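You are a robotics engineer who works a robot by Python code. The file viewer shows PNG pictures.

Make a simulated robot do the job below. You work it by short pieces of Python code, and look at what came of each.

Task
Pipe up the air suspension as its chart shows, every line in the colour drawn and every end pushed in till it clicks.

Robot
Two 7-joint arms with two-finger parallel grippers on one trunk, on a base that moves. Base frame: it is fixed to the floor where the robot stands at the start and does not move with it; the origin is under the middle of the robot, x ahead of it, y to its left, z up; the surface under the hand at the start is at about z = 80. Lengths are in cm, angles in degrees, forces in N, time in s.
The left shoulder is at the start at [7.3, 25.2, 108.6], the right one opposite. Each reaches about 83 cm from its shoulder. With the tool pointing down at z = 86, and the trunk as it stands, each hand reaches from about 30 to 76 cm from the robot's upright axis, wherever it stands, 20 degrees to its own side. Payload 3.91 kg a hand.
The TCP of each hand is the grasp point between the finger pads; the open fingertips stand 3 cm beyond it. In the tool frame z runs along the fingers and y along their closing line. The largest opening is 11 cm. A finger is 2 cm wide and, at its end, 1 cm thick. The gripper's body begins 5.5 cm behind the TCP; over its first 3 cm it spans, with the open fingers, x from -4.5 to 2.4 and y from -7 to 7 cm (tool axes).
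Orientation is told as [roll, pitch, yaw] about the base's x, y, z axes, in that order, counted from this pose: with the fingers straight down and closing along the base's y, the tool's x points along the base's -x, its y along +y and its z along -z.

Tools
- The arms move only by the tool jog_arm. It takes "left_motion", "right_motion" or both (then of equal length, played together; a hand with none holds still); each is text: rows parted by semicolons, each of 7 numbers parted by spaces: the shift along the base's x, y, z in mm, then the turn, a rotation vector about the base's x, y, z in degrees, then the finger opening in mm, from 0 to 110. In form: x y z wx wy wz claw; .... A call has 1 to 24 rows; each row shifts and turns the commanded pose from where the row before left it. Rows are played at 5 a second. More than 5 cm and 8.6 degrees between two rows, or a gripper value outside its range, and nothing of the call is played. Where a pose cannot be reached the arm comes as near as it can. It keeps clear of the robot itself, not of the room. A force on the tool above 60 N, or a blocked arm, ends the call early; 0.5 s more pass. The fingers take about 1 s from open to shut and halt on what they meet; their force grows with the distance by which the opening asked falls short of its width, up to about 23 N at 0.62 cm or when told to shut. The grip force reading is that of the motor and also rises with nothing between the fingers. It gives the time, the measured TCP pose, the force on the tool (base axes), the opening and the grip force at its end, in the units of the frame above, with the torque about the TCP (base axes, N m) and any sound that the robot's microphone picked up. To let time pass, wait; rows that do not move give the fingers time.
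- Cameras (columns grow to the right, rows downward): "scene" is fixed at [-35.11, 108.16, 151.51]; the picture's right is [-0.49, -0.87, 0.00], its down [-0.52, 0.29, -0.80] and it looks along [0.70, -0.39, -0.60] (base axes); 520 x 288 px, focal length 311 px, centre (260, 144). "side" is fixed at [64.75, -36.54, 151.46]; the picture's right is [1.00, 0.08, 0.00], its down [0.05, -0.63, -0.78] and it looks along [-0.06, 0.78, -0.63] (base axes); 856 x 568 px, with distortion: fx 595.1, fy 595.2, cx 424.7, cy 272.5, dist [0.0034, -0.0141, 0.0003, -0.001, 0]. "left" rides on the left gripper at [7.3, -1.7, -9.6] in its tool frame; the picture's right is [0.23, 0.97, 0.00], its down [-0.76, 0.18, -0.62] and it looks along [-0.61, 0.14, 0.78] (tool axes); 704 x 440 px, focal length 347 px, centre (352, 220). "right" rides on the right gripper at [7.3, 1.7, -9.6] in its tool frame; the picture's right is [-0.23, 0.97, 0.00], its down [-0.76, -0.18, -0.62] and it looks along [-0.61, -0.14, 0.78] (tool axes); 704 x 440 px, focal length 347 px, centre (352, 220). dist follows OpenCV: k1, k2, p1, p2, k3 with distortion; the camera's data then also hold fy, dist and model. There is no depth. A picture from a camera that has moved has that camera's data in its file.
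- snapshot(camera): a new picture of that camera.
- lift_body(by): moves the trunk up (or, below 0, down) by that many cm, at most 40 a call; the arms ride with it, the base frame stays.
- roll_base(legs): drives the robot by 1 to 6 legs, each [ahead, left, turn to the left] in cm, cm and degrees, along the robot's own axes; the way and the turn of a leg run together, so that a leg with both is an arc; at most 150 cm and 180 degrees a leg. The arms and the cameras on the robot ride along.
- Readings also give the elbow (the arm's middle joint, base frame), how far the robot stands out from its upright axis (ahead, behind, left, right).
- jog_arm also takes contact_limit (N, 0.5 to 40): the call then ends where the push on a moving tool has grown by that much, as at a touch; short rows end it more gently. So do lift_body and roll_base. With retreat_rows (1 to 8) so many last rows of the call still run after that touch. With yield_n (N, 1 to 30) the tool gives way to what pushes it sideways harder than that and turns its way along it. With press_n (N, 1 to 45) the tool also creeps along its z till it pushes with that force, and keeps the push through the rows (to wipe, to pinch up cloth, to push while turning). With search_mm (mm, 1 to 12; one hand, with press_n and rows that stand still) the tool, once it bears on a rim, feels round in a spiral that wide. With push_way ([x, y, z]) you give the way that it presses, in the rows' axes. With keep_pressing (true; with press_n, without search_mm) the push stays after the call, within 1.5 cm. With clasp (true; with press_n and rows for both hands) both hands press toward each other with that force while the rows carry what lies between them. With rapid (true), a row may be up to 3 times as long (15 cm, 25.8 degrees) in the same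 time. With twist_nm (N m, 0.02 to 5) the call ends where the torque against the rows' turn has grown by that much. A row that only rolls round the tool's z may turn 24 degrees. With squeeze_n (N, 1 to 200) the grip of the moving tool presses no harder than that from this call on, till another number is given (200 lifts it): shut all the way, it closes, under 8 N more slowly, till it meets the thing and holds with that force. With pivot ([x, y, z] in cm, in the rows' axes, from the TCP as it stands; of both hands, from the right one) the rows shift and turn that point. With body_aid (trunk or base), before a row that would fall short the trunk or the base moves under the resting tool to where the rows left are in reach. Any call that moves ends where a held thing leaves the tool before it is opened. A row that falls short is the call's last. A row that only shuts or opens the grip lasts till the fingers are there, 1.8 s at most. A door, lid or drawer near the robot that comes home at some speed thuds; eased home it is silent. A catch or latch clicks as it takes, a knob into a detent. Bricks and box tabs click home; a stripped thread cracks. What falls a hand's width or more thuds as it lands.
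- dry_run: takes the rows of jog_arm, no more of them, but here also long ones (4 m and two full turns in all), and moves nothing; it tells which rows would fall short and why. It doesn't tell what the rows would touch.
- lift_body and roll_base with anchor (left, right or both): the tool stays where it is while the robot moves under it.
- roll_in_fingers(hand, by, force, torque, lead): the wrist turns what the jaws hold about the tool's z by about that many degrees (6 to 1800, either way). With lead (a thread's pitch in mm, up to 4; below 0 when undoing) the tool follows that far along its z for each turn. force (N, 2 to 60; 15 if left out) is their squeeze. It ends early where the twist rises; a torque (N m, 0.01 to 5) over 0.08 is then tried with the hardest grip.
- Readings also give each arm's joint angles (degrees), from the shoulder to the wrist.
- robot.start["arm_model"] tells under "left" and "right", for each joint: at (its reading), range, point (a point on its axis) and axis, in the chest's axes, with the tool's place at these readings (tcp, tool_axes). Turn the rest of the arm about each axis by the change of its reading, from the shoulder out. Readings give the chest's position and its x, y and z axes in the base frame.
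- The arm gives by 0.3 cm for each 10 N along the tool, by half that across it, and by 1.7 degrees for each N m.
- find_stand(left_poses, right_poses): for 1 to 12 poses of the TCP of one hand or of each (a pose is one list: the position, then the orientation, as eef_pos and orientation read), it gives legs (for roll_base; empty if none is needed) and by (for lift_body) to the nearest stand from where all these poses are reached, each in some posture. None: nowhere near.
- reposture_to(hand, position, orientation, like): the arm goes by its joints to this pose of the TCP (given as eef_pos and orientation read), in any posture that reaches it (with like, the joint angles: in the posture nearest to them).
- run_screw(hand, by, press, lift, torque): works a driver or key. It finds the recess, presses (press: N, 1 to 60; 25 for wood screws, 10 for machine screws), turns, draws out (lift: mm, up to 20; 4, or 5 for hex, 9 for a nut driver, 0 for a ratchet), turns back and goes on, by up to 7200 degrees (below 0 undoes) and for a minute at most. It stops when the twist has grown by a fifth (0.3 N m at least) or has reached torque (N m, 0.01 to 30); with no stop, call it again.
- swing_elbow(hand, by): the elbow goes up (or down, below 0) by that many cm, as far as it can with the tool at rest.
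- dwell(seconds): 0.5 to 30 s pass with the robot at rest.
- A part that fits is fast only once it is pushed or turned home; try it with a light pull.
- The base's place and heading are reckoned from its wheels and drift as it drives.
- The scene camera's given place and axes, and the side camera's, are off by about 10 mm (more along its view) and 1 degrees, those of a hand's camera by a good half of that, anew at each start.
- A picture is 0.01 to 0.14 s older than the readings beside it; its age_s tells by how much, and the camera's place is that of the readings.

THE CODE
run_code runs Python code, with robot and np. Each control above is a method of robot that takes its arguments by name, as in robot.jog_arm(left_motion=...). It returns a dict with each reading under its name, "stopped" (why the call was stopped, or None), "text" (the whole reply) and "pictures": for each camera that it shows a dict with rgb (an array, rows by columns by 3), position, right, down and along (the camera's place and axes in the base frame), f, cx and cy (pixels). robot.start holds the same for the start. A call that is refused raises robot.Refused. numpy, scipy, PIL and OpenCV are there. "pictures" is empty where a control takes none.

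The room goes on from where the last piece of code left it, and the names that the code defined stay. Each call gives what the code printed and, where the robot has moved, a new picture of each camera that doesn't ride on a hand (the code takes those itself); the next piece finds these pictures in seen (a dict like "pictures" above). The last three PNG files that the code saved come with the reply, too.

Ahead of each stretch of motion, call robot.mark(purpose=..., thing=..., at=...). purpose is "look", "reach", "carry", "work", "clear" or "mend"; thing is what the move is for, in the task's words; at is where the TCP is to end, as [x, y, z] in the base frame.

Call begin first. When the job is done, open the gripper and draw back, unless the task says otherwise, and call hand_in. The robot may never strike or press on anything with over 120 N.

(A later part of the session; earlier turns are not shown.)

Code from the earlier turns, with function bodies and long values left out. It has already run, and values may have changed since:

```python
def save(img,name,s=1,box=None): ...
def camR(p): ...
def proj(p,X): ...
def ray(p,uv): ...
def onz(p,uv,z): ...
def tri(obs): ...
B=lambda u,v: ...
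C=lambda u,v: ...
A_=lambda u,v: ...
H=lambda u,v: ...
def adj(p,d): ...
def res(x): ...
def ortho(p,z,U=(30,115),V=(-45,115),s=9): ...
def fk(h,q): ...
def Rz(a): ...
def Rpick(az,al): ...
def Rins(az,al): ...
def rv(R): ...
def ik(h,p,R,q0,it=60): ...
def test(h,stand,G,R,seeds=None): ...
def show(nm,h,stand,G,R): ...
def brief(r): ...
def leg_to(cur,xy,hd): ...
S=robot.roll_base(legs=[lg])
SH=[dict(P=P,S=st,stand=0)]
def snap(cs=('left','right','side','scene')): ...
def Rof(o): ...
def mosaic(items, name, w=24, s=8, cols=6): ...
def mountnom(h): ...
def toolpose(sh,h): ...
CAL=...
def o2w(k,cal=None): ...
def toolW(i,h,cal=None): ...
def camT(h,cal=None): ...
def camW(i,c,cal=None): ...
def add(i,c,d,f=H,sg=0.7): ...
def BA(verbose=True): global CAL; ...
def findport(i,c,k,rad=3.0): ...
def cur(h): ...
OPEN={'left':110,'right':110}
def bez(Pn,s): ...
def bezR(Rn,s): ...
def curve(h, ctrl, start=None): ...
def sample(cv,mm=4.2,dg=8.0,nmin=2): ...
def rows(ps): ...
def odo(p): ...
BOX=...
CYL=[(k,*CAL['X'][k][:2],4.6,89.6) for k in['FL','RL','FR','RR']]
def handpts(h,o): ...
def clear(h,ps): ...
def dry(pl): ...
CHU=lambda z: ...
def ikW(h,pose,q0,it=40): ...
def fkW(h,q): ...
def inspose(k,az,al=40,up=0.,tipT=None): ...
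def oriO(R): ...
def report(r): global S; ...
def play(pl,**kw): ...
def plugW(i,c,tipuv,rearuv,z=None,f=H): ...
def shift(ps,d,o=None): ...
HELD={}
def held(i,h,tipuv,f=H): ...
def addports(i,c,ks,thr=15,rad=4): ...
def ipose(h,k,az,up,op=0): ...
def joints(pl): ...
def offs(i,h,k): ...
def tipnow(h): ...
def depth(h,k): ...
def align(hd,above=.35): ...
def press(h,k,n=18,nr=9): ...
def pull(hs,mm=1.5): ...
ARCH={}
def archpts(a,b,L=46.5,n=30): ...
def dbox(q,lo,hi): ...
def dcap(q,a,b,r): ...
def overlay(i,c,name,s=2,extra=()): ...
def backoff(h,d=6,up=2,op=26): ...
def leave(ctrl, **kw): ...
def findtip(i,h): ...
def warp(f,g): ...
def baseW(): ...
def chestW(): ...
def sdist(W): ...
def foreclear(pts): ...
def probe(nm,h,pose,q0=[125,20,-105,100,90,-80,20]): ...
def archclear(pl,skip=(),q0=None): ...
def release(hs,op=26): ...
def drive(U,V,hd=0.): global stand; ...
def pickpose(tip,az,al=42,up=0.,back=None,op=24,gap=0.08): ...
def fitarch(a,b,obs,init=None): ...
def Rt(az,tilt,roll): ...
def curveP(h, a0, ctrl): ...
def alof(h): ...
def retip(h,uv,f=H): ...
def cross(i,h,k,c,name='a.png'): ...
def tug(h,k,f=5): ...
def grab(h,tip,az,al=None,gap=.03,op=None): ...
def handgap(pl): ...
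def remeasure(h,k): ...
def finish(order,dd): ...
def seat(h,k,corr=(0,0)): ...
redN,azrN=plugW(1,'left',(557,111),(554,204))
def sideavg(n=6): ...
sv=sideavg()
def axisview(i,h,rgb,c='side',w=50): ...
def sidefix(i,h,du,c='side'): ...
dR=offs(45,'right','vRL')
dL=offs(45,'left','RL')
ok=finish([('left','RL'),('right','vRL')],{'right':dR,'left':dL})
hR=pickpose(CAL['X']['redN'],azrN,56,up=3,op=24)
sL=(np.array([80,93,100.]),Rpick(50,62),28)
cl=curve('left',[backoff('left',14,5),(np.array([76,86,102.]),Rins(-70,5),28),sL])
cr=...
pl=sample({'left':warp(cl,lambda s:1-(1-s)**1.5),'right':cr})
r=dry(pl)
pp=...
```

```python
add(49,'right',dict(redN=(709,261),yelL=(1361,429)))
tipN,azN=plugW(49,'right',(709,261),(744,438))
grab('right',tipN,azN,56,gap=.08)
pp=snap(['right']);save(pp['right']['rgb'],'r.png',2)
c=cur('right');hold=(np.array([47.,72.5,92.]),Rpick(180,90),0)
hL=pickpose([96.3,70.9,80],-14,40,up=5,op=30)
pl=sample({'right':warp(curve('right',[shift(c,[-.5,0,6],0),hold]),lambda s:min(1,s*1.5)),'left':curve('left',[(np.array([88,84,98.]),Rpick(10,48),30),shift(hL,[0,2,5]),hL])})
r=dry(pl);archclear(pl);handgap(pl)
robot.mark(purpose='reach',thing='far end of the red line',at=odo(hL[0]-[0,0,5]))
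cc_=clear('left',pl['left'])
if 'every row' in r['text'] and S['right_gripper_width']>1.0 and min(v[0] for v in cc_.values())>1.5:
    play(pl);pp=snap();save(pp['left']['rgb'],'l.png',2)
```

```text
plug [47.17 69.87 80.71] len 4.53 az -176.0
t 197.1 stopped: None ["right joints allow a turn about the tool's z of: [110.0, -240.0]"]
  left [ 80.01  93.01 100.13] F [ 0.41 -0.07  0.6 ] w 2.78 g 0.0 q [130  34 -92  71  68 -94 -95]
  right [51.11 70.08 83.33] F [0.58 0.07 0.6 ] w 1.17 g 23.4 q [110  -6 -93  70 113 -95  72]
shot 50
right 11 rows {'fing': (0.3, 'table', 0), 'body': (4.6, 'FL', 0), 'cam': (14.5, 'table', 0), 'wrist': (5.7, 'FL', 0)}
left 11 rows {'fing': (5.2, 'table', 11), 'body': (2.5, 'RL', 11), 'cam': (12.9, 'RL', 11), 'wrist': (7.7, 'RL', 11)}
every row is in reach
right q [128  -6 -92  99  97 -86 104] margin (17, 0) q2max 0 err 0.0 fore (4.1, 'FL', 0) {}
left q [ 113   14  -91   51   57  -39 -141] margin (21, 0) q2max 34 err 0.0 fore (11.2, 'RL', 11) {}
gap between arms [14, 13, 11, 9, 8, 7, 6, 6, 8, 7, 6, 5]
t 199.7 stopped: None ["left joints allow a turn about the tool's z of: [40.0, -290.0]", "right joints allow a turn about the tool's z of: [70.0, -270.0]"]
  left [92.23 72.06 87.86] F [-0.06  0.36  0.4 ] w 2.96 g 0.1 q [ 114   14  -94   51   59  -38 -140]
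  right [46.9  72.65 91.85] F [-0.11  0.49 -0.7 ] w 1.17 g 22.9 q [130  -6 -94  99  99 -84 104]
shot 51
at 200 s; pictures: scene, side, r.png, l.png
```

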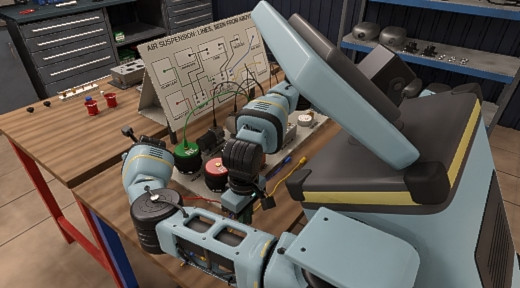

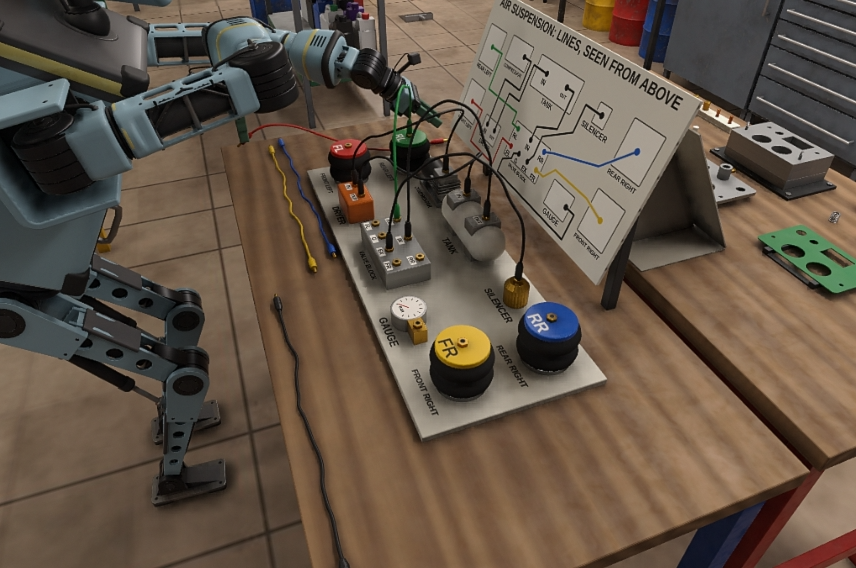

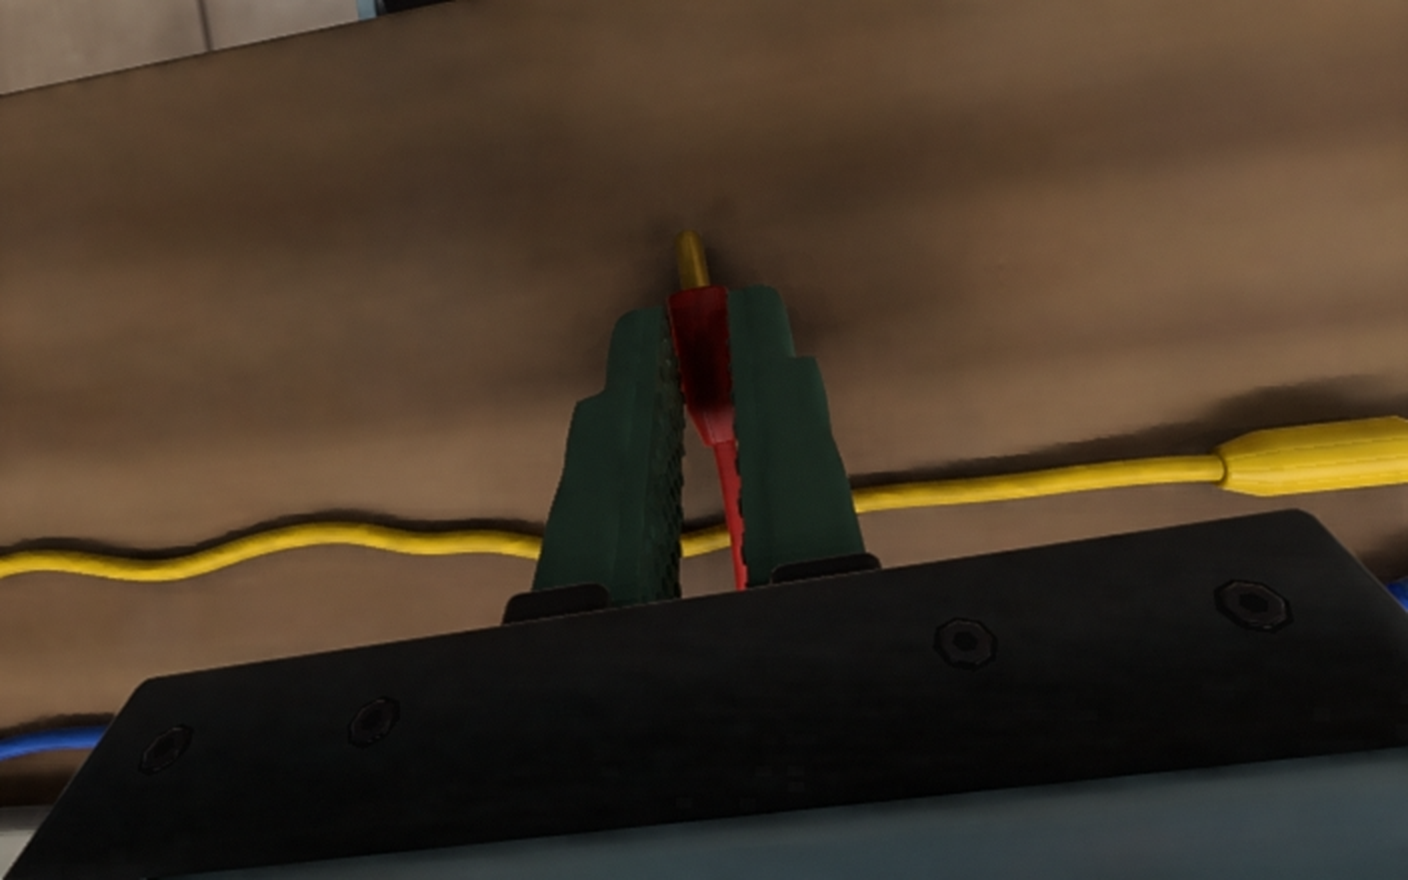

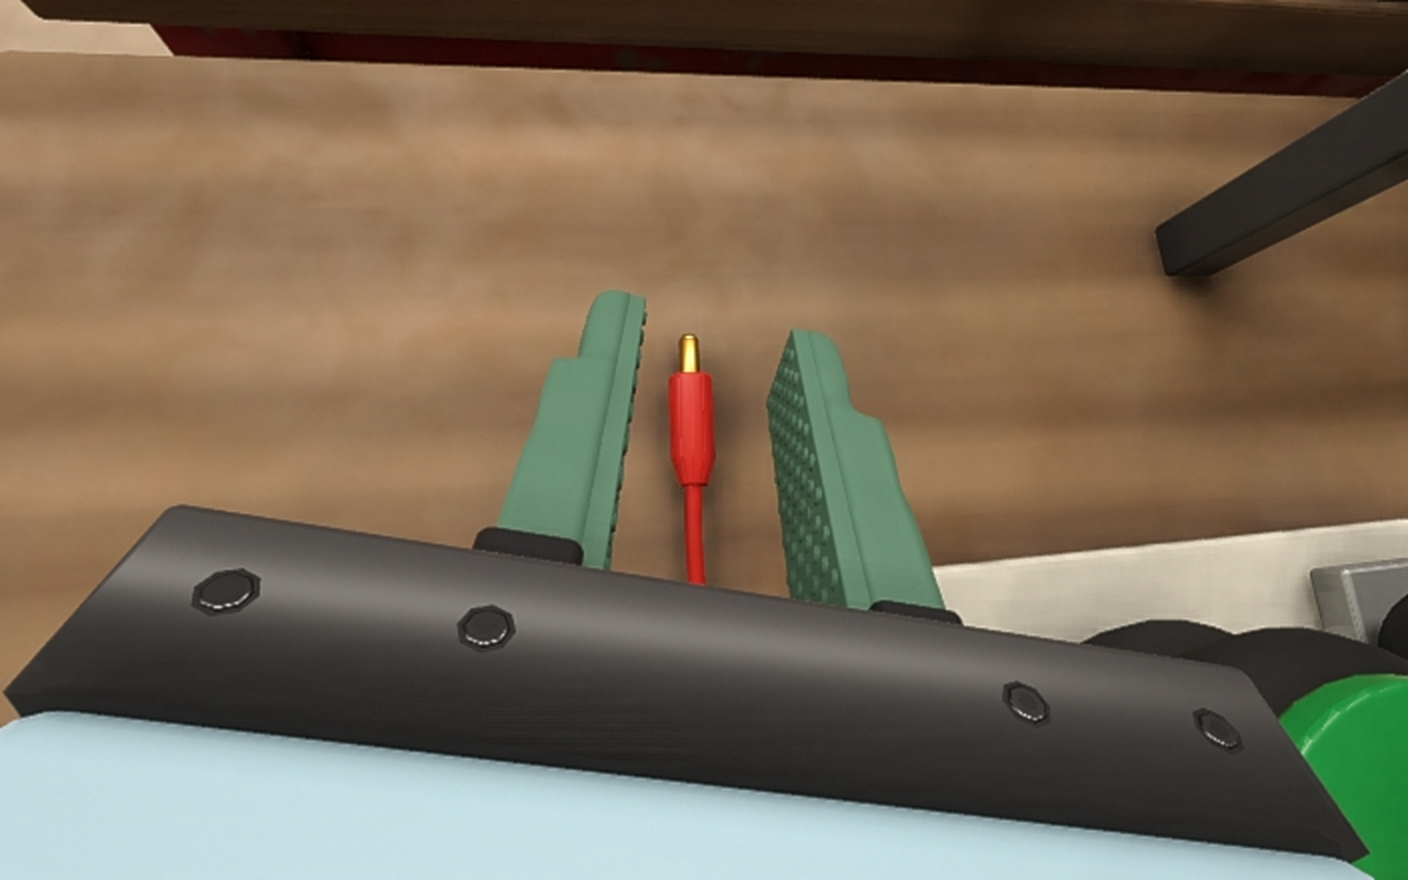

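```python
print(BOX);print(CYL);print({k:np.round(v,1) for k,v in CAL['X'].items()});print(HELD, OPEN, ARCH.keys())
save(SH[51]['P']['left']['rgb'],'a.png',2);save(SH[50]['P']['right']['rgb'],'b.png',2);save(sideavg(3),'c.png',1.6)
```

```text
[('table', 41.3, 106, -36, 90, 80.0), ('board', 59.2, 90, -12.7, 67.4, 80.7), ('dryer', 63.5, 69, 41, 50.7, 86.6), ('valve', 64, 73, 18.5, 36, 85.6), ('gauge', 62.5, 68.5, 4.3, 12.5, 84.4), ('tank', 81.5, 88.5, 17, 37.5, 89.6), ('comp', 82, 88.5, 41, 54, 88.7), ('sil', 82.7, 86.3, 6.6, 10.2, 86.1)]
[('FL', np.float64(68.37087535302906), np.float64(59.751420623200474), 4.6, 89.6), ('RL', np.float64(82.76865304929095), np.float64(59.8061971675637), 4.6, 89.6), ('FR', np.float64(68.54513300135336), np.float64(-5.201963722857103), 4.6, 89.6), ('RR', np.float64(82.90457553544988), np.float64(-5.17589239738737), 4.6, 89.6)]
{'FL': array([68.3, 59.9, 89.8]), 'RL': array([82.7, 59.9, 89.8]), 'dIN': array([66.6, 48. , 86.8]), 'dOUT': array([66.6, 43.6, 86.8]), 'comp': array([85.2, 43.5, 88.8]), 'tIN': array([85. , 31.9, 89.8]), 'tOUT': array([85. , 22.8, 89.8]), 'vFL': array([66.8, 33.9, 85.8]), 'vG': array([66.8, 29.5, 85.8]), 'vEX': array([66.8, 25.1, 85.8]), 'vFR': array([66.8, 20.7, 85.8]), 'vRL': array([71.2, 33.9, 85.8]), 'vIN': array([71.2, 27.3, 85.8]), 'vRR': array([71.2, 20.7, 85.9]), 'gauge': array([65.4,  5.7, 84.6]), 'FR': array([68.5, -5.2, 89.8]), 'sil': array([84.5,  8.3, 86.3]), 'RR': array([82.9, -5.2, 89.8]), 'blueR': array([57.9, 32.4, 80.7]), 'yelR': array([53.4, 29.3, 80.7]), 'k1R': array([51.1,  2.6, 80.7]), 'k2R': array([48.9, -9.1, 80.7]), 'k1L': array([50.2, 57.7, 80.7]), 'k2L': array([48.3, 46. , 80.7]), 'k3L': array([45.4, 25.7, 80.7]), 'k5N': array([ 46.6, -18.1,  80.7]), 'grnN': array([46.2, 75.9, 80.7]), 'redN':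 array([47.1, 70. , 80.7]), 'bFR': array([ 59.6, -12.6,  81. ]), 'bFL': array([59.4, 67.3, 81. ]), 'k3R': array([ 45.1, -29.5,  80.6]), 'k4L': array([44.9, 87.2, 80.7]), 'yelL': array([53.2, 84.4, 80.7]), 'blueL': array([56.1, 87.5, 80.7])}
{'right': {'tip': array([1.93, 0.02, 4.3 ]), 'd': array([0.83, 0.  , 0.56]), 'uv': array([342.5, 114. ]), 'i': 41}, 'left': {'tip': array([ 1.07, -0.06,  4.71]), 'd': array([0.64, 0.  , 0.77]), 'uv': array([359. , 136.5]), 'i': 43}} {'left': 30.0, 'right': 0.0} dict_keys(['A1', 'A2', 'A4', 'A3', 'G'])
at 200 s; pictures: a.png, b.png, c.png
```

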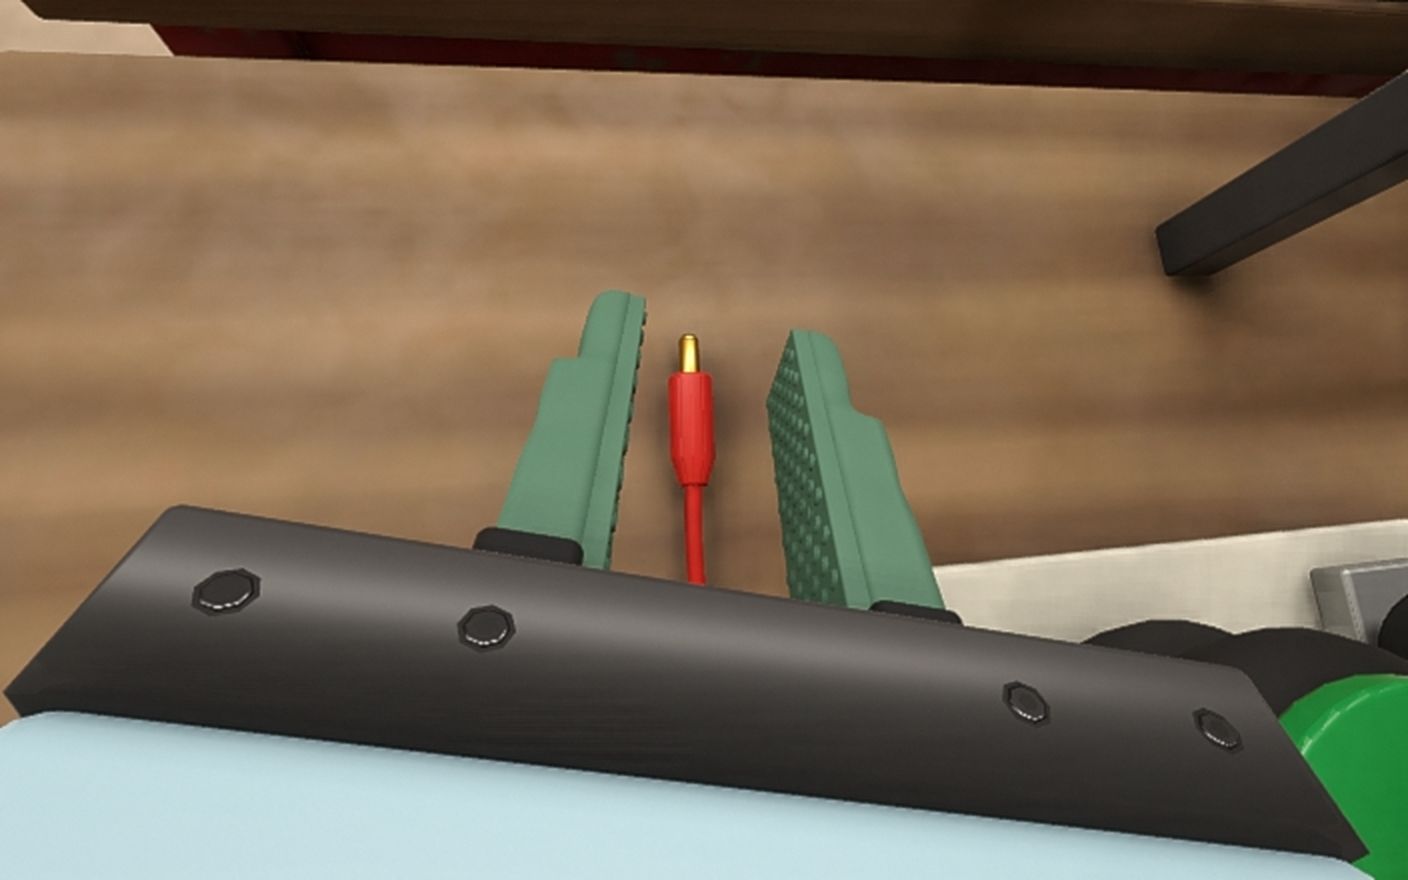

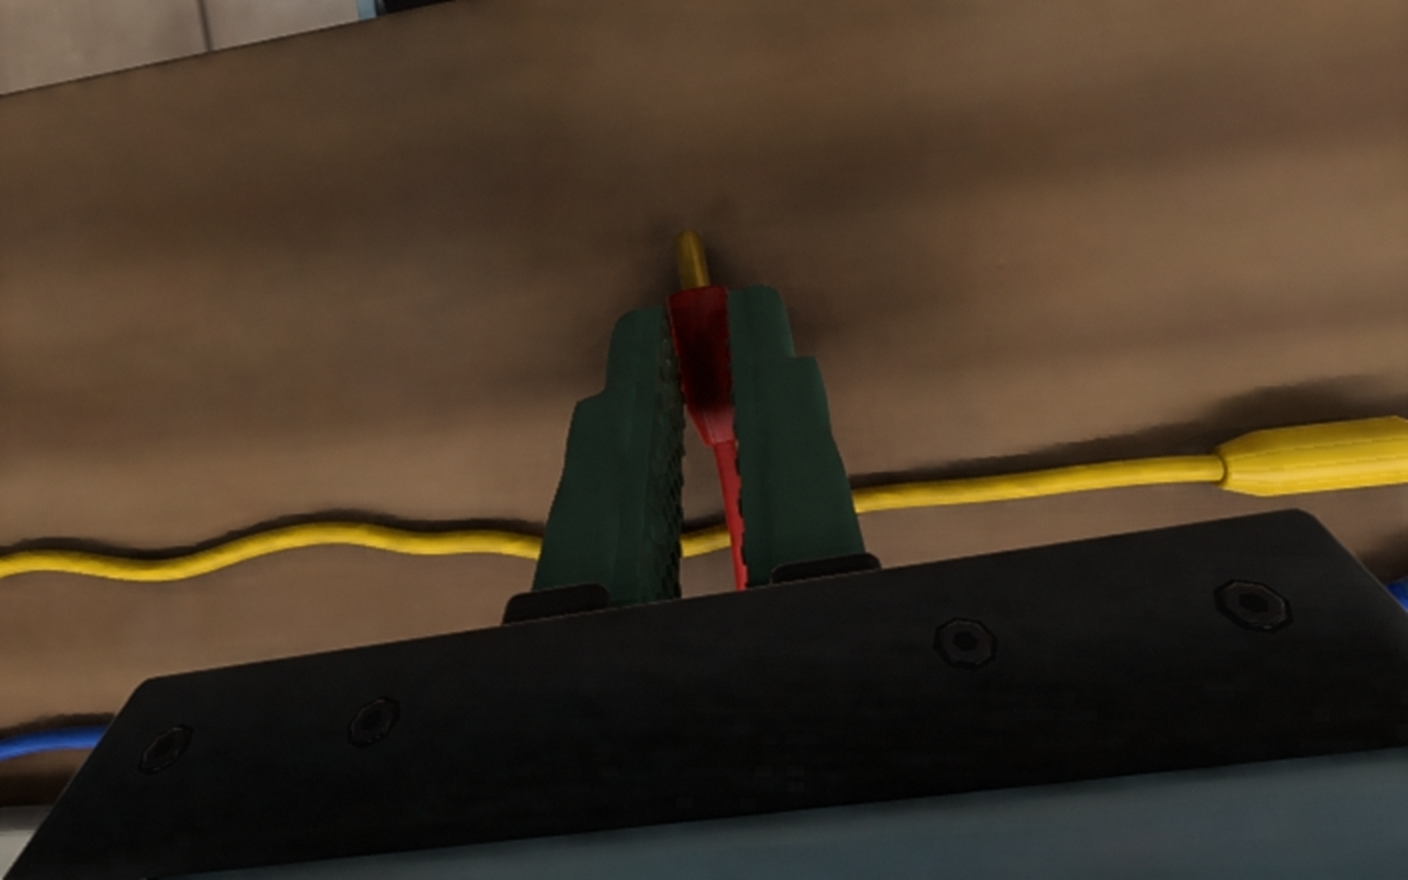

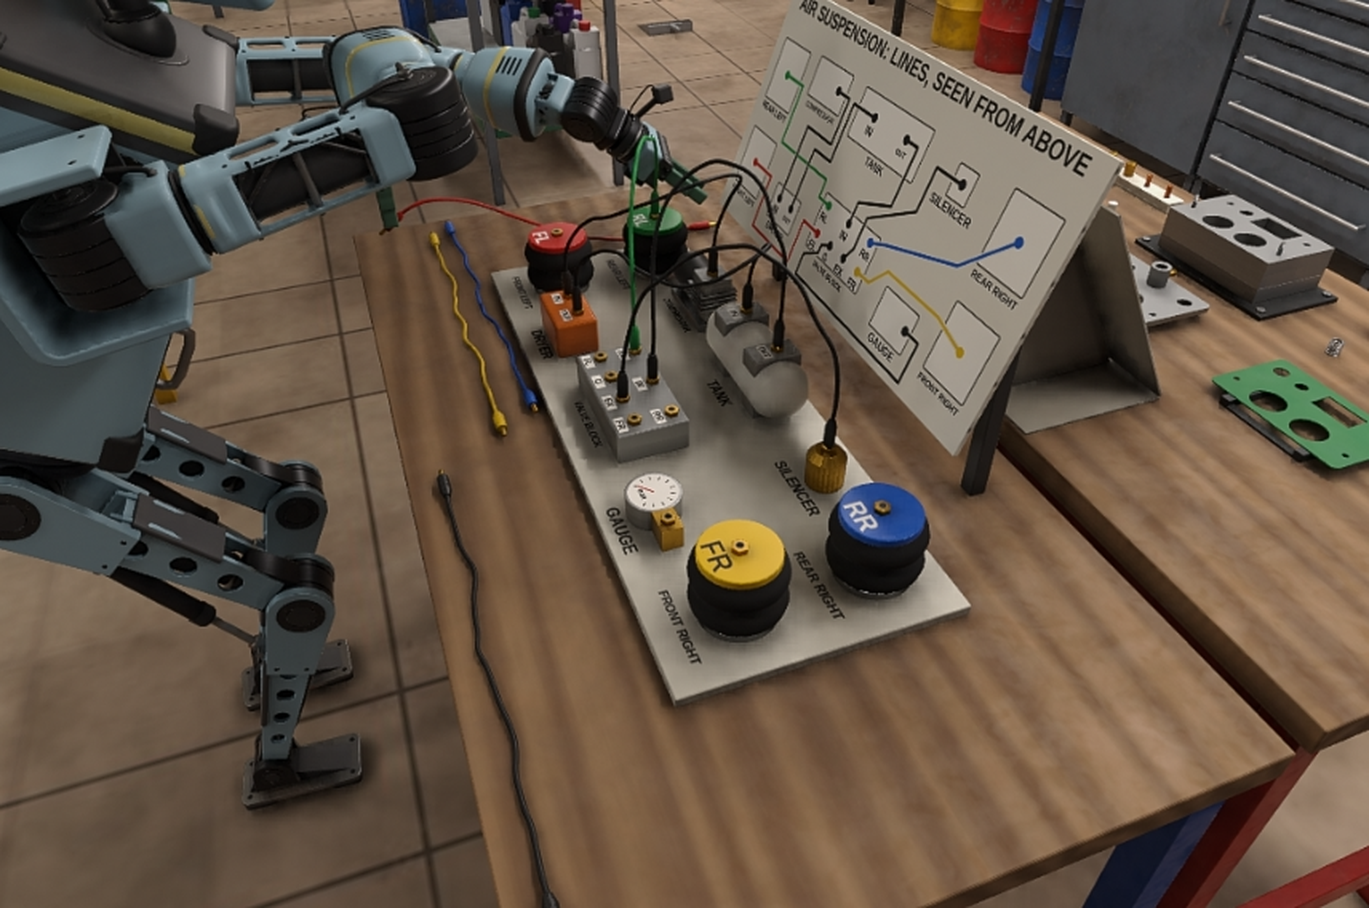

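```python
held(50,'right',(687,231))
tipF,azF=plugW(51,'left',(688,334),(694,486))
dirf=lambda a:Rz(a)[:,0]
for azh in (-8,-11,-14,-17):
    for al in (40,42):
        ctr=tipF-2.6*dirf(azF);t2=ctr+2.6*dirf(azh)
        g=pickpose(t2,azh,al,op=30,gap=.03);print(azh,al,np.round(g[0],2),clear('left',[g]))
print(cur('left')[0],cur('right')[0])
snap(['right']);save(SH[-1]['P']['right']['rgb'],'a.png',2)
```

```text
held right [1.85 0.04 4.32] [ 0.83 -0.    0.56]
plug [96.6  71.   80.71] len 4.57 az -2.9
-8 40 [92.38 71.35 82.8 ] {'fing': (0.1, 'table', 0), 'body': (1.2, 'RL', 0), 'cam': (9.0, 'RL', 0), 'wrist': (3.9, 'RL', 0)}
-8 42 [92.42 71.35 82.85] {'fing': (0.1, 'table', 0), 'body': (1.2, 'RL', 0), 'cam': (9.2, 'RL', 0), 'wrist': (3.9, 'RL', 0)}
-11 40 [92.4  71.44 82.8 ] {'fing': (0.1, 'table', 0), 'body': (1.7, 'RL', 0), 'cam': (9.2, 'RL', 0), 'wrist': (4.5, 'RL', 0)}
-11 42 [92.44 71.43 82.85] {'fing': (0.1, 'table', 0), 'body': (1.7, 'RL', 0), 'cam': (9.4, 'RL', 0), 'wrist': (4.5, 'RL', 0)}
-14 40 [92.42 71.52 82.8 ] {'fing': (0.1, 'table', 0), 'body': (2.1, 'RL', 0), 'cam': (9.5, 'RL', 0), 'wrist': (5.1, 'RL', 0)}
-14 42 [92.46 71.51 82.85] {'fing': (0.1, 'table', 0), 'body': (2.1, 'RL', 0), 'cam': (9.6, 'RL', 0), 'wrist': (5.1, 'RL', 0)}
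-17 40 [92.44 71.6  82.8 ] {'fing': (0.1, 'table', 0), 'body': (2.2, 'board', 0), 'cam': (9.7, 'RL', 0), 'wrist': (5.7, 'RL', 0)}
-17 42 [92.48 71.59 82.85] {'fing': (0.1, 'table', 0), 'body': (2.5, 'board', 0), 'cam': (9.9, 'RL', 0), 'wrist': (5.6, 'RL', 0)}
[92.23 72.06 87.86] [46.9  72.65 91.85]
shot 52
at 200 s; pictures: a.png
```

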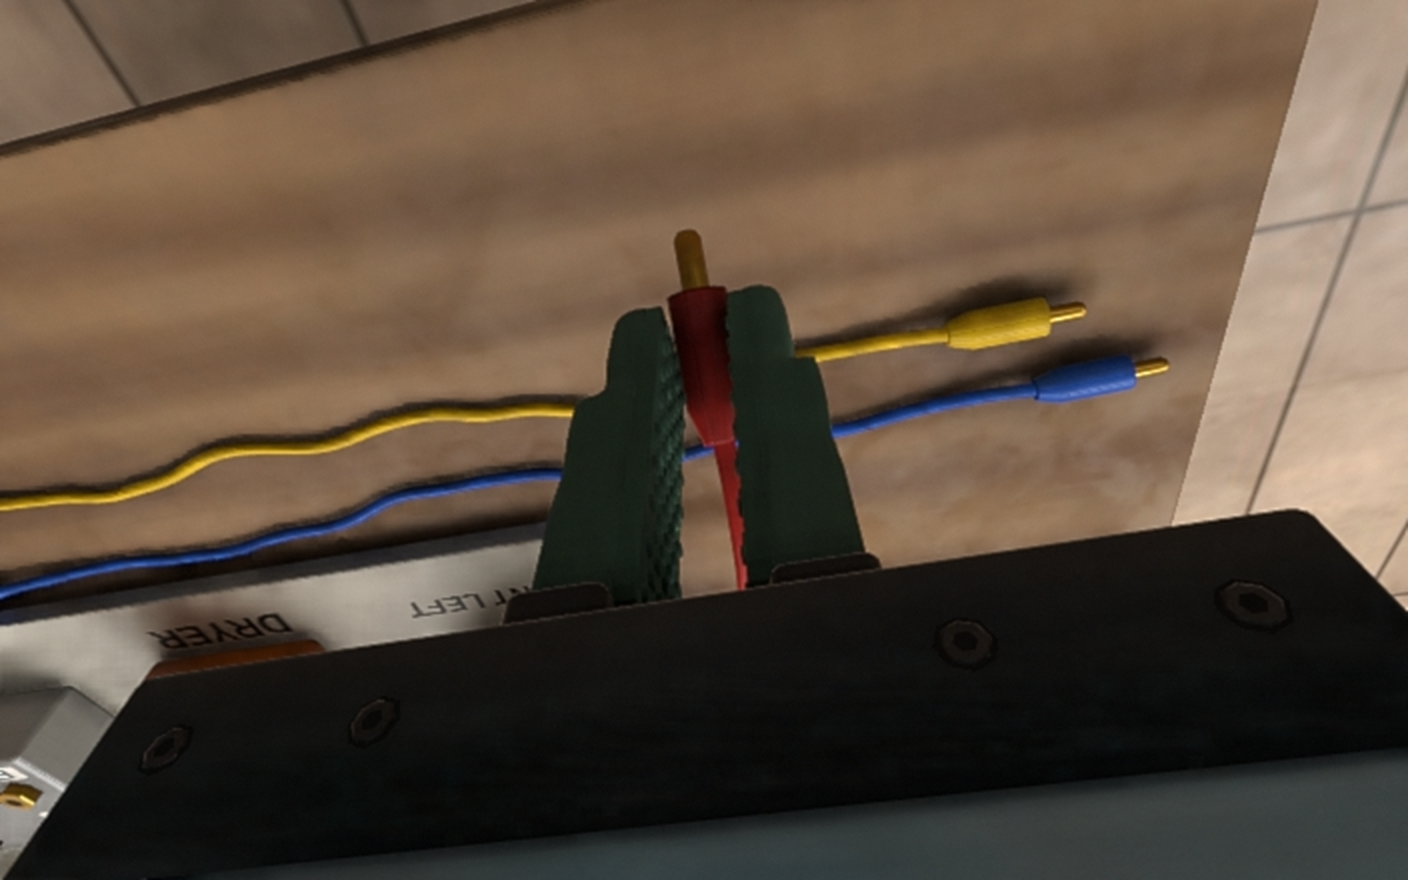

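```python
azh=-12
ctr=tipF-2.6*dirf(azF);t2=ctr+2.6*dirf(azh)
g=pickpose(t2,azh,40,op=30,gap=.03)
robot.mark(purpose='reach',thing='far end of the red line',at=odo(g[0]))
r=grab('left',t2,azh,40)
snap(['left','side']);save(SH[-1]['P']['left']['rgb'],'a.png',2)
```

```text
t 201.4 stopped: None ["left joints allow a turn about the tool's z of: [40.0, -300.0]"]
  left [92.27 71.32 82.69] F [-0.5  -0.65  0.8 ] w 1.19 g 22.8 q [ 109   11  -94   45   53  -34 -136]
  right [46.91 72.63 91.84] F [-0.33 -0.51  0.8 ] w 1.17 g 23.2 q [130  -6 -94  99  99 -84 104]
shot 53
at 202 s; pictures: scene, side, a.png
```

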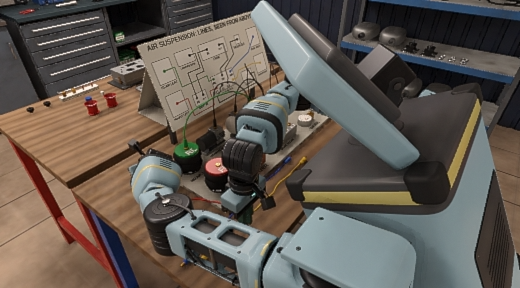

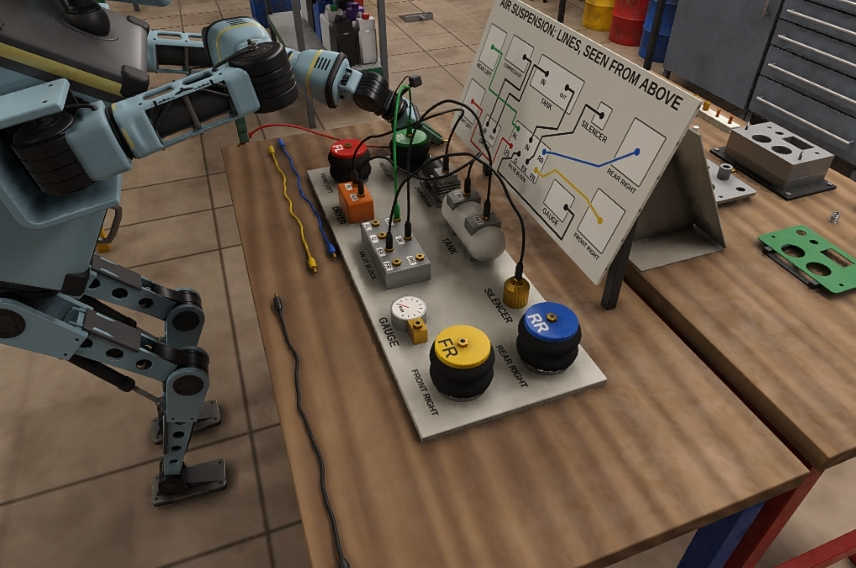

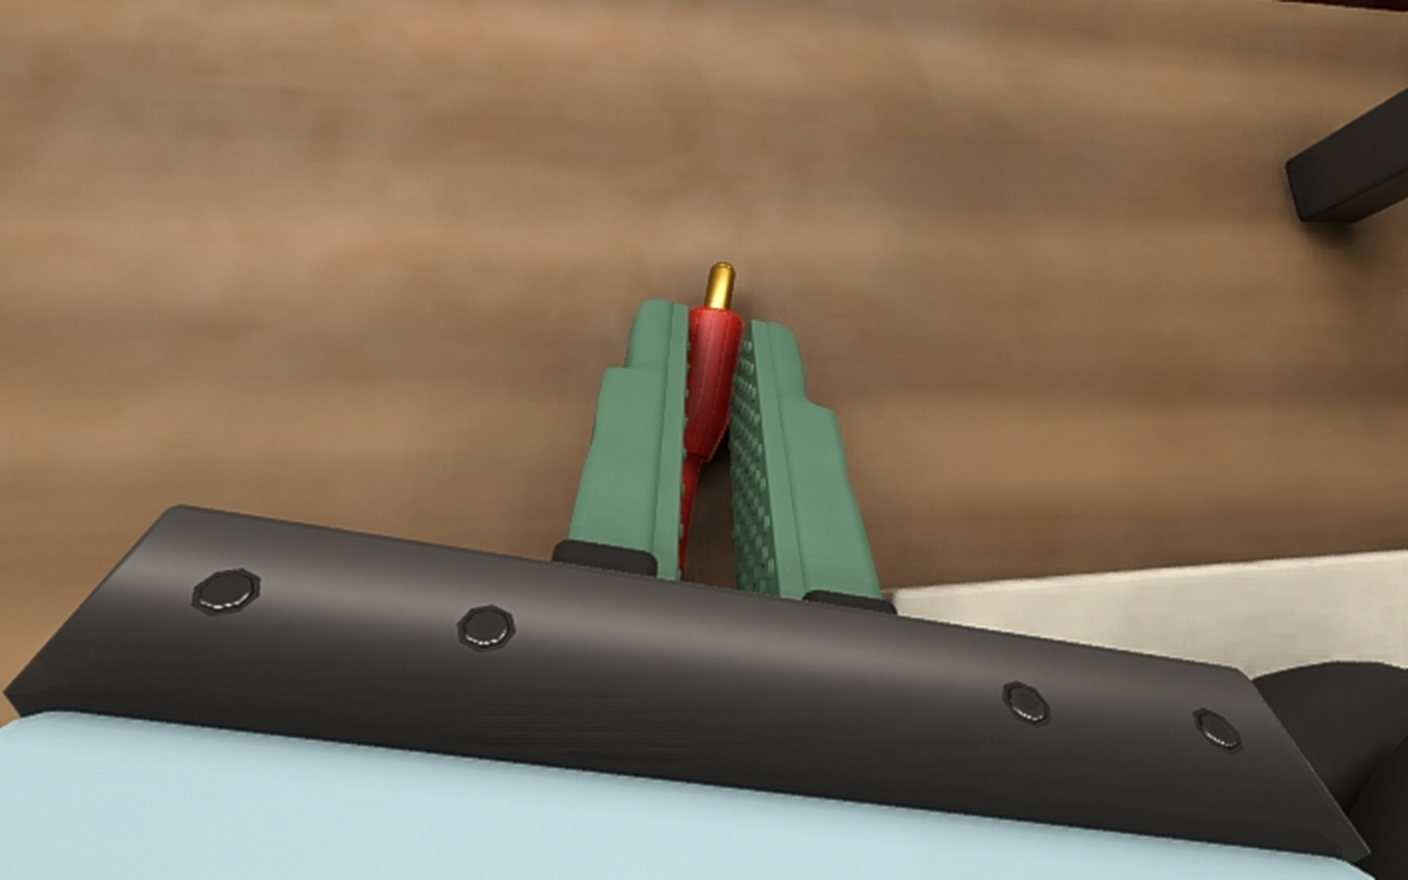

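```python
held(53,'left',(722,264))
FUT=np.zeros(3)
eL=ipose('left','FL',-28,1.9);eR=ipose('right','vFL',-4,2.4)
print(eL[0],eR[0]);probe('FL','left',eL,[120,20,-105,100,90,-80,-20]);probe('vFL','right',eR)
cL=cur('left')[0];cR=cur('right')[0]
fL=curveP('left',(-12,50,180),[(cL+[-1,0,20],(0,50,165),0),(np.array([70,73,108.]),(-20,45,60),0),(eL[0]+[0,1,8],(-28,alof('left'),0),0),(eL[0],(-28,alof('left'),0),0)])
fR=curveP('right',(0,0,0),[(cR+[3,-8,5],(0,8,0),0),(np.array([56,42,98.]),(-4,25,0),0),(eR[0]+[-2,0,5],(-4,50,0),0),(eR[0],(-4,alof('right'),0),0)])
pl=sample({'left':fL,'right':fR})
r=dry(pl);archclear(pl);handgap(pl)
def span(pl):
    out=[]
    for a,b in zip(pl['left'],pl['right']):
        pa=a[0]+a[1]@(HELD['left']['tip']-4.55*HELD['left']['d']);pb=b[0]+b[1]@(HELD['right']['tip']-4.55*HELD['right']['d']);out.append(round(np.linalg.norm(pa-pb)))
    print('span',out)
span(pl)
```

```text
held left [ 1.31 -0.02  4.68] [ 0.64 -0.    0.77]
[66.59 60.87 96.14] [64.23 34.06 92.17]
FL         l [117  24 -82 110  55 -77  60] err 0.0 marg 34 elb [ 51.  97. 107.] fore (17.7, 'FL') (9.7, 'body', 'FL')
vFL        r [ 95  64 -74 136  23 -79  78] err 0.0 marg 8 elb [ 35.   7. 102.] fore (14.3, 'table') (8.1, 'body', 'dryer')
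left 23 rows {'fing': (-0.0, 'table', 0), 'body': (0.6, 'RL', 2), 'cam': (9.1, 'RL', 0), 'wrist': (4.6, 'RL', 0)}
right 23 rows {'fing': (4.1, 'valve', 23), 'body': (8.1, 'dryer', 23), 'cam': (8.6, 'table', 23), 'wrist': (14.7, 'dryer', 23)}
every row is in reach
left q [113  23 -78 110  53 -80  58] margin (31, 16) q2max 28 err 0.0 fore (7.5, 'RL', 0) {'G': (4.4, 'body', 4)}
right q [105  64 -85 136  23 -77  83] margin (6, 18) q2max 64 err 0.0 fore (15.2, 'table', 23) {'A2': (5.1, 'fing', 19), 'G': (3.9, 'fing', 23)}
gap between arms [2, 4, 6, 8, 8, 10, 11, 12, 13, 14, 15, 15, 16, 15, 15, 14, 14, 14, 14, 14, 14, 14, 13, 13]
span [44, 43, 41, 39, 37, 36, 34, 33, 31, 30, 30, 29, 28, 28, 28, 27, 27, 27, 27, 27, 27, 27, 27, 26]
at 202 s; pictures: scene, side
```

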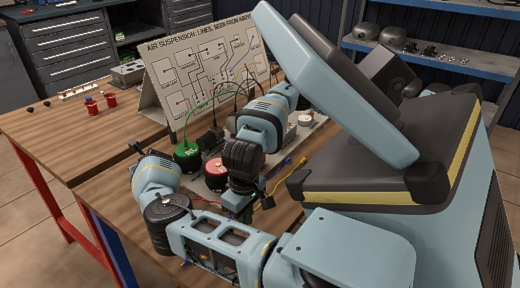

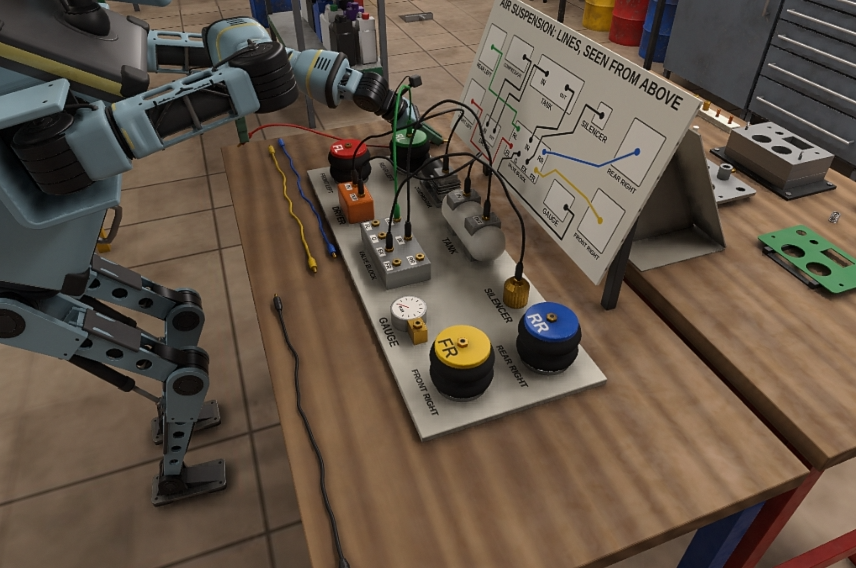

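```python
fL=curveP('left',(-12,50,180),[(cL+[0,4,20],(-12,50,175),0),(np.array([70,75,109.]),(-20,45,55),0),(eL[0]+[0,1,8],(-28,alof('left'),0),0),(eL[0],(-28,alof('left'),0),0)])
fR=curveP('right',(0,0,0),[(cR+[2,-5,5],(0,6,0),0),(np.array([58,44,99.]),(-4,22,0),0),(eR[0]+[-1.5,0,5],(-4,48,0),0),(eR[0],(-4,alof('right'),0),0)])
pl=sample({'left':fL,'right':fR})
r=dry(pl);archclear(pl);handgap(pl);span(pl)
cl=clear('left',pl['left'])
if 'every row' in r['text'] and cl['body'][0]>1.3:
    robot.mark(purpose='carry',thing='red line to the front-left spring and valve FL',at=odo(eL[0]))
    r=play(pl)
    snap();i=len(SH)-1
    save(SH[i]['P']['left']['rgb'],'a.png',2);save(SH[i]['P']['right']['rgb'],'b.png',2)
```

```text
left 24 rows {'fing': (-0.0, 'table', 0), 'body': (1.7, 'RL', 0), 'cam': (9.1, 'RL', 0), 'wrist': (4.6, 'RL', 0)}
right 24 rows {'fing': (4.1, 'valve', 24), 'body': (8.1, 'dryer', 24), 'cam': (8.6, 'table', 24), 'wrist': (14.7, 'dryer', 24)}
every row is in reach
left q [113  23 -78 110  53 -80  58] margin (32, 18) q2max 30 err 0.0 fore (7.5, 'RL', 0) {}
right q [105  64 -85 136  23 -77  83] margin (7, 22) q2max 64 err 0.0 fore (15.2, 'table', 24) {'A2': (4.3, 'fing', 20), 'A3': (5.7, 'fing', 18), 'G': (3.9, 'fing', 24)}
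gap between arms [2, 4, 6, 8, 9, 11, 12, 13, 14, 15, 16, 16, 16, 16, 15, 15, 14, 14, 14, 14, 14, 14, 14, 13, 13]
span [44, 44, 42, 40, 38, 36, 34, 33, 32, 31, 30, 29, 28, 28, 28, 27, 27, 27, 27, 27, 27, 27, 27, 27, 26]
t 206.9 stopped: None ["left joints allow a turn about the tool's z of: [270.0, -170.0]", "right joints allow a turn about the tool's z of: [90.0, -280.0]"]
  left [66.74 60.9  96.16] F [-0.77  0.23  0.2 ] w 1.19 g 22.6 q [100  19 -63 110  45 -90  49]
  right [64.15 33.89 92.27] F [ 0.18 -0.08 -0.4 ] w 1.17 g 22.8 q [ 127   63 -110  136   23  -72   94]
shot 54
at 207 s; pictures: scene, side, a.png, b.png
```

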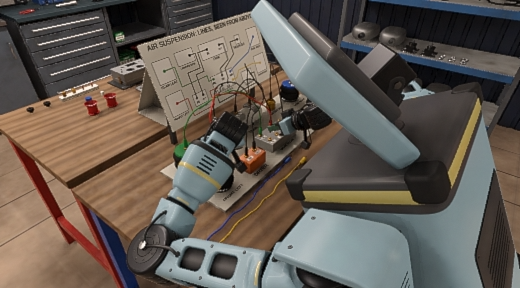

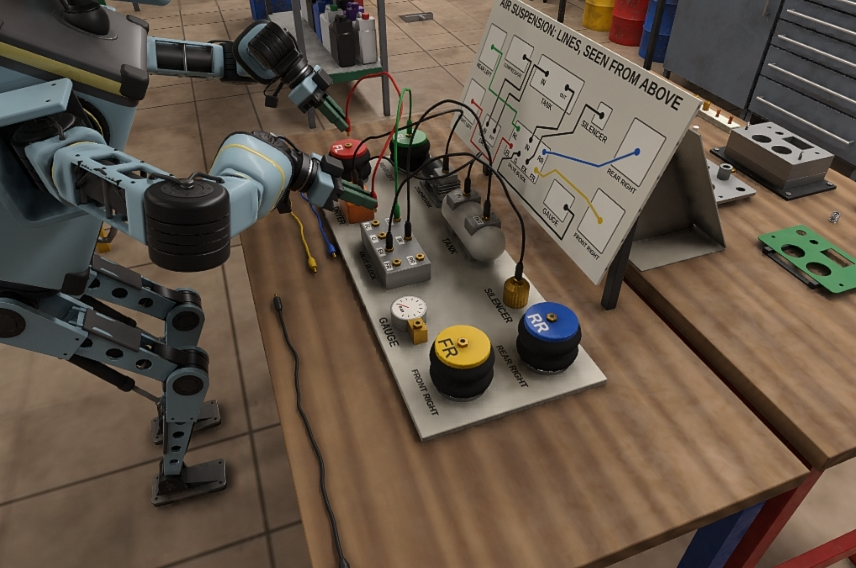

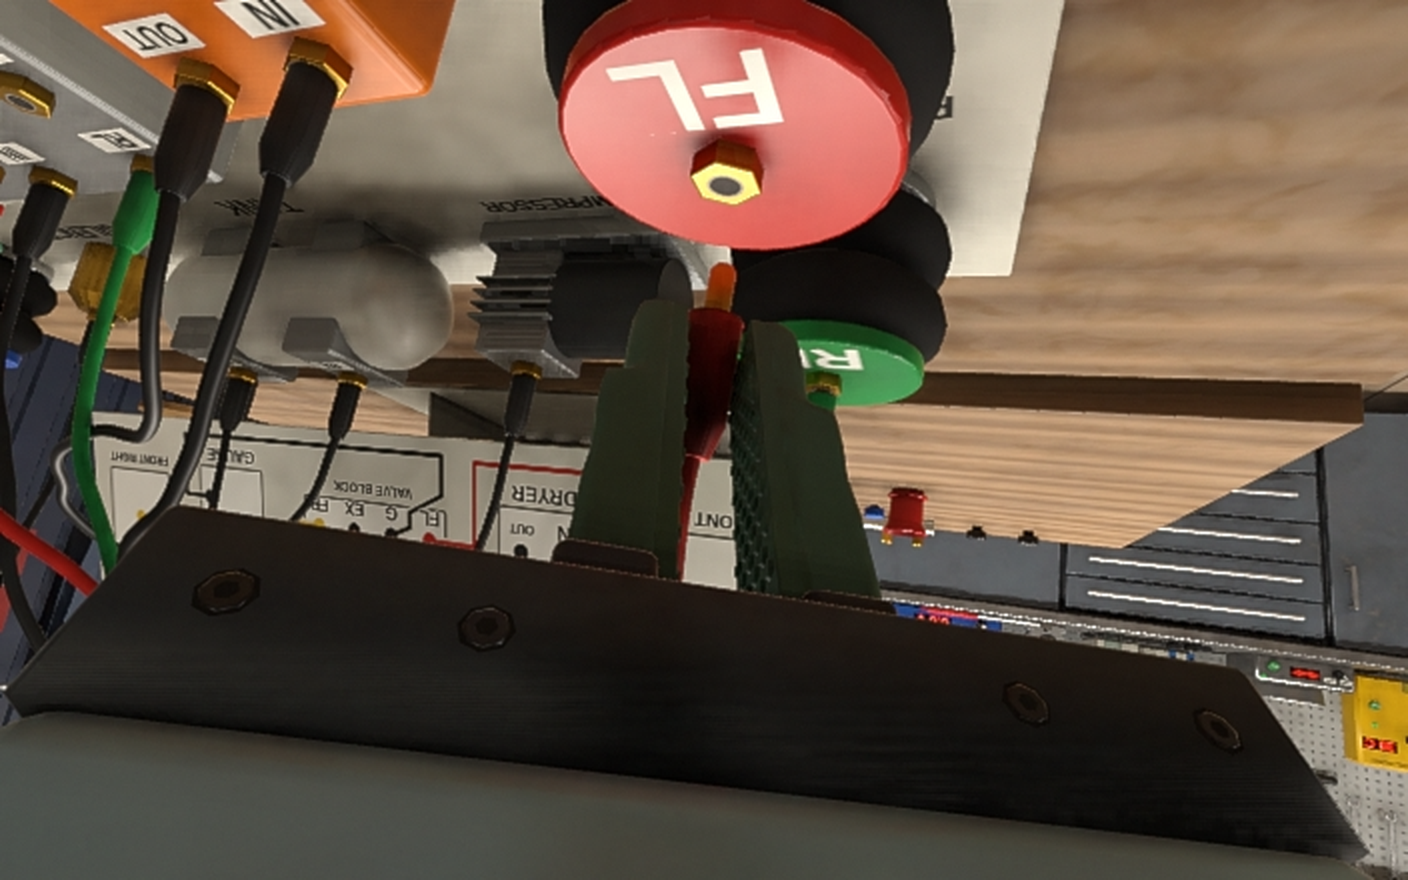

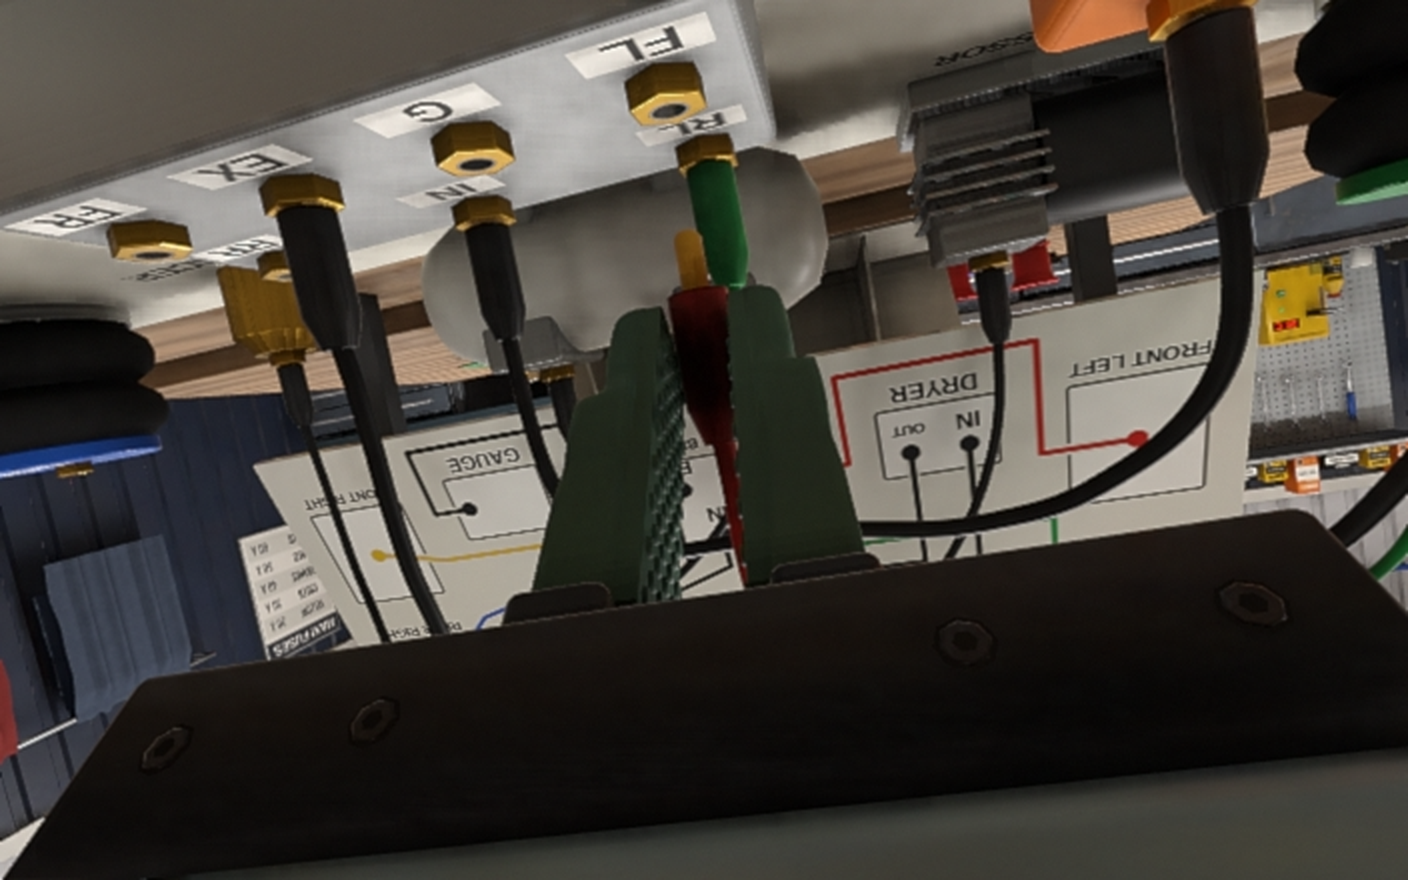

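```python
i=54
add(i,'left',{'FL':(726,185)},sg=.4);add(i,'right',{'vFL':(669,109),'vG':(476,164),'vFR':(152,255)},sg=.5)
addports(i,'left',['FL']);addports(i,'right',['vFL'])
BA(False)
dL=offs(i,'left','FL');dR=offs(i,'right','vFL')
av=sideavg(8)
mosaic([axisview(i,'left',av),axisview(i,'right',av),cross(i,'right','vFL','left')],'a.png',w=50,s=9,cols=3)
```

```text
54 left FL score 99 off [-2.6  1.1]
54 right vFL score 85 off [-0.9  0.6]
left FL port [68.32 59.88 89.83] seen [68.32 59.88 89.83] tip [68.5  60.02 91.7 ] delta [-0.18 -0.14 -1.87] axis [-0. -0. -1.]
right vFL port [66.78 33.92 85.84] seen [66.79 33.92 85.84] tip [66.83 33.8  88.25] delta [-0.03  0.12 -2.41] axis [ 0.01 -0.   -1.  ]
at 207 s; pictures: a.png
```

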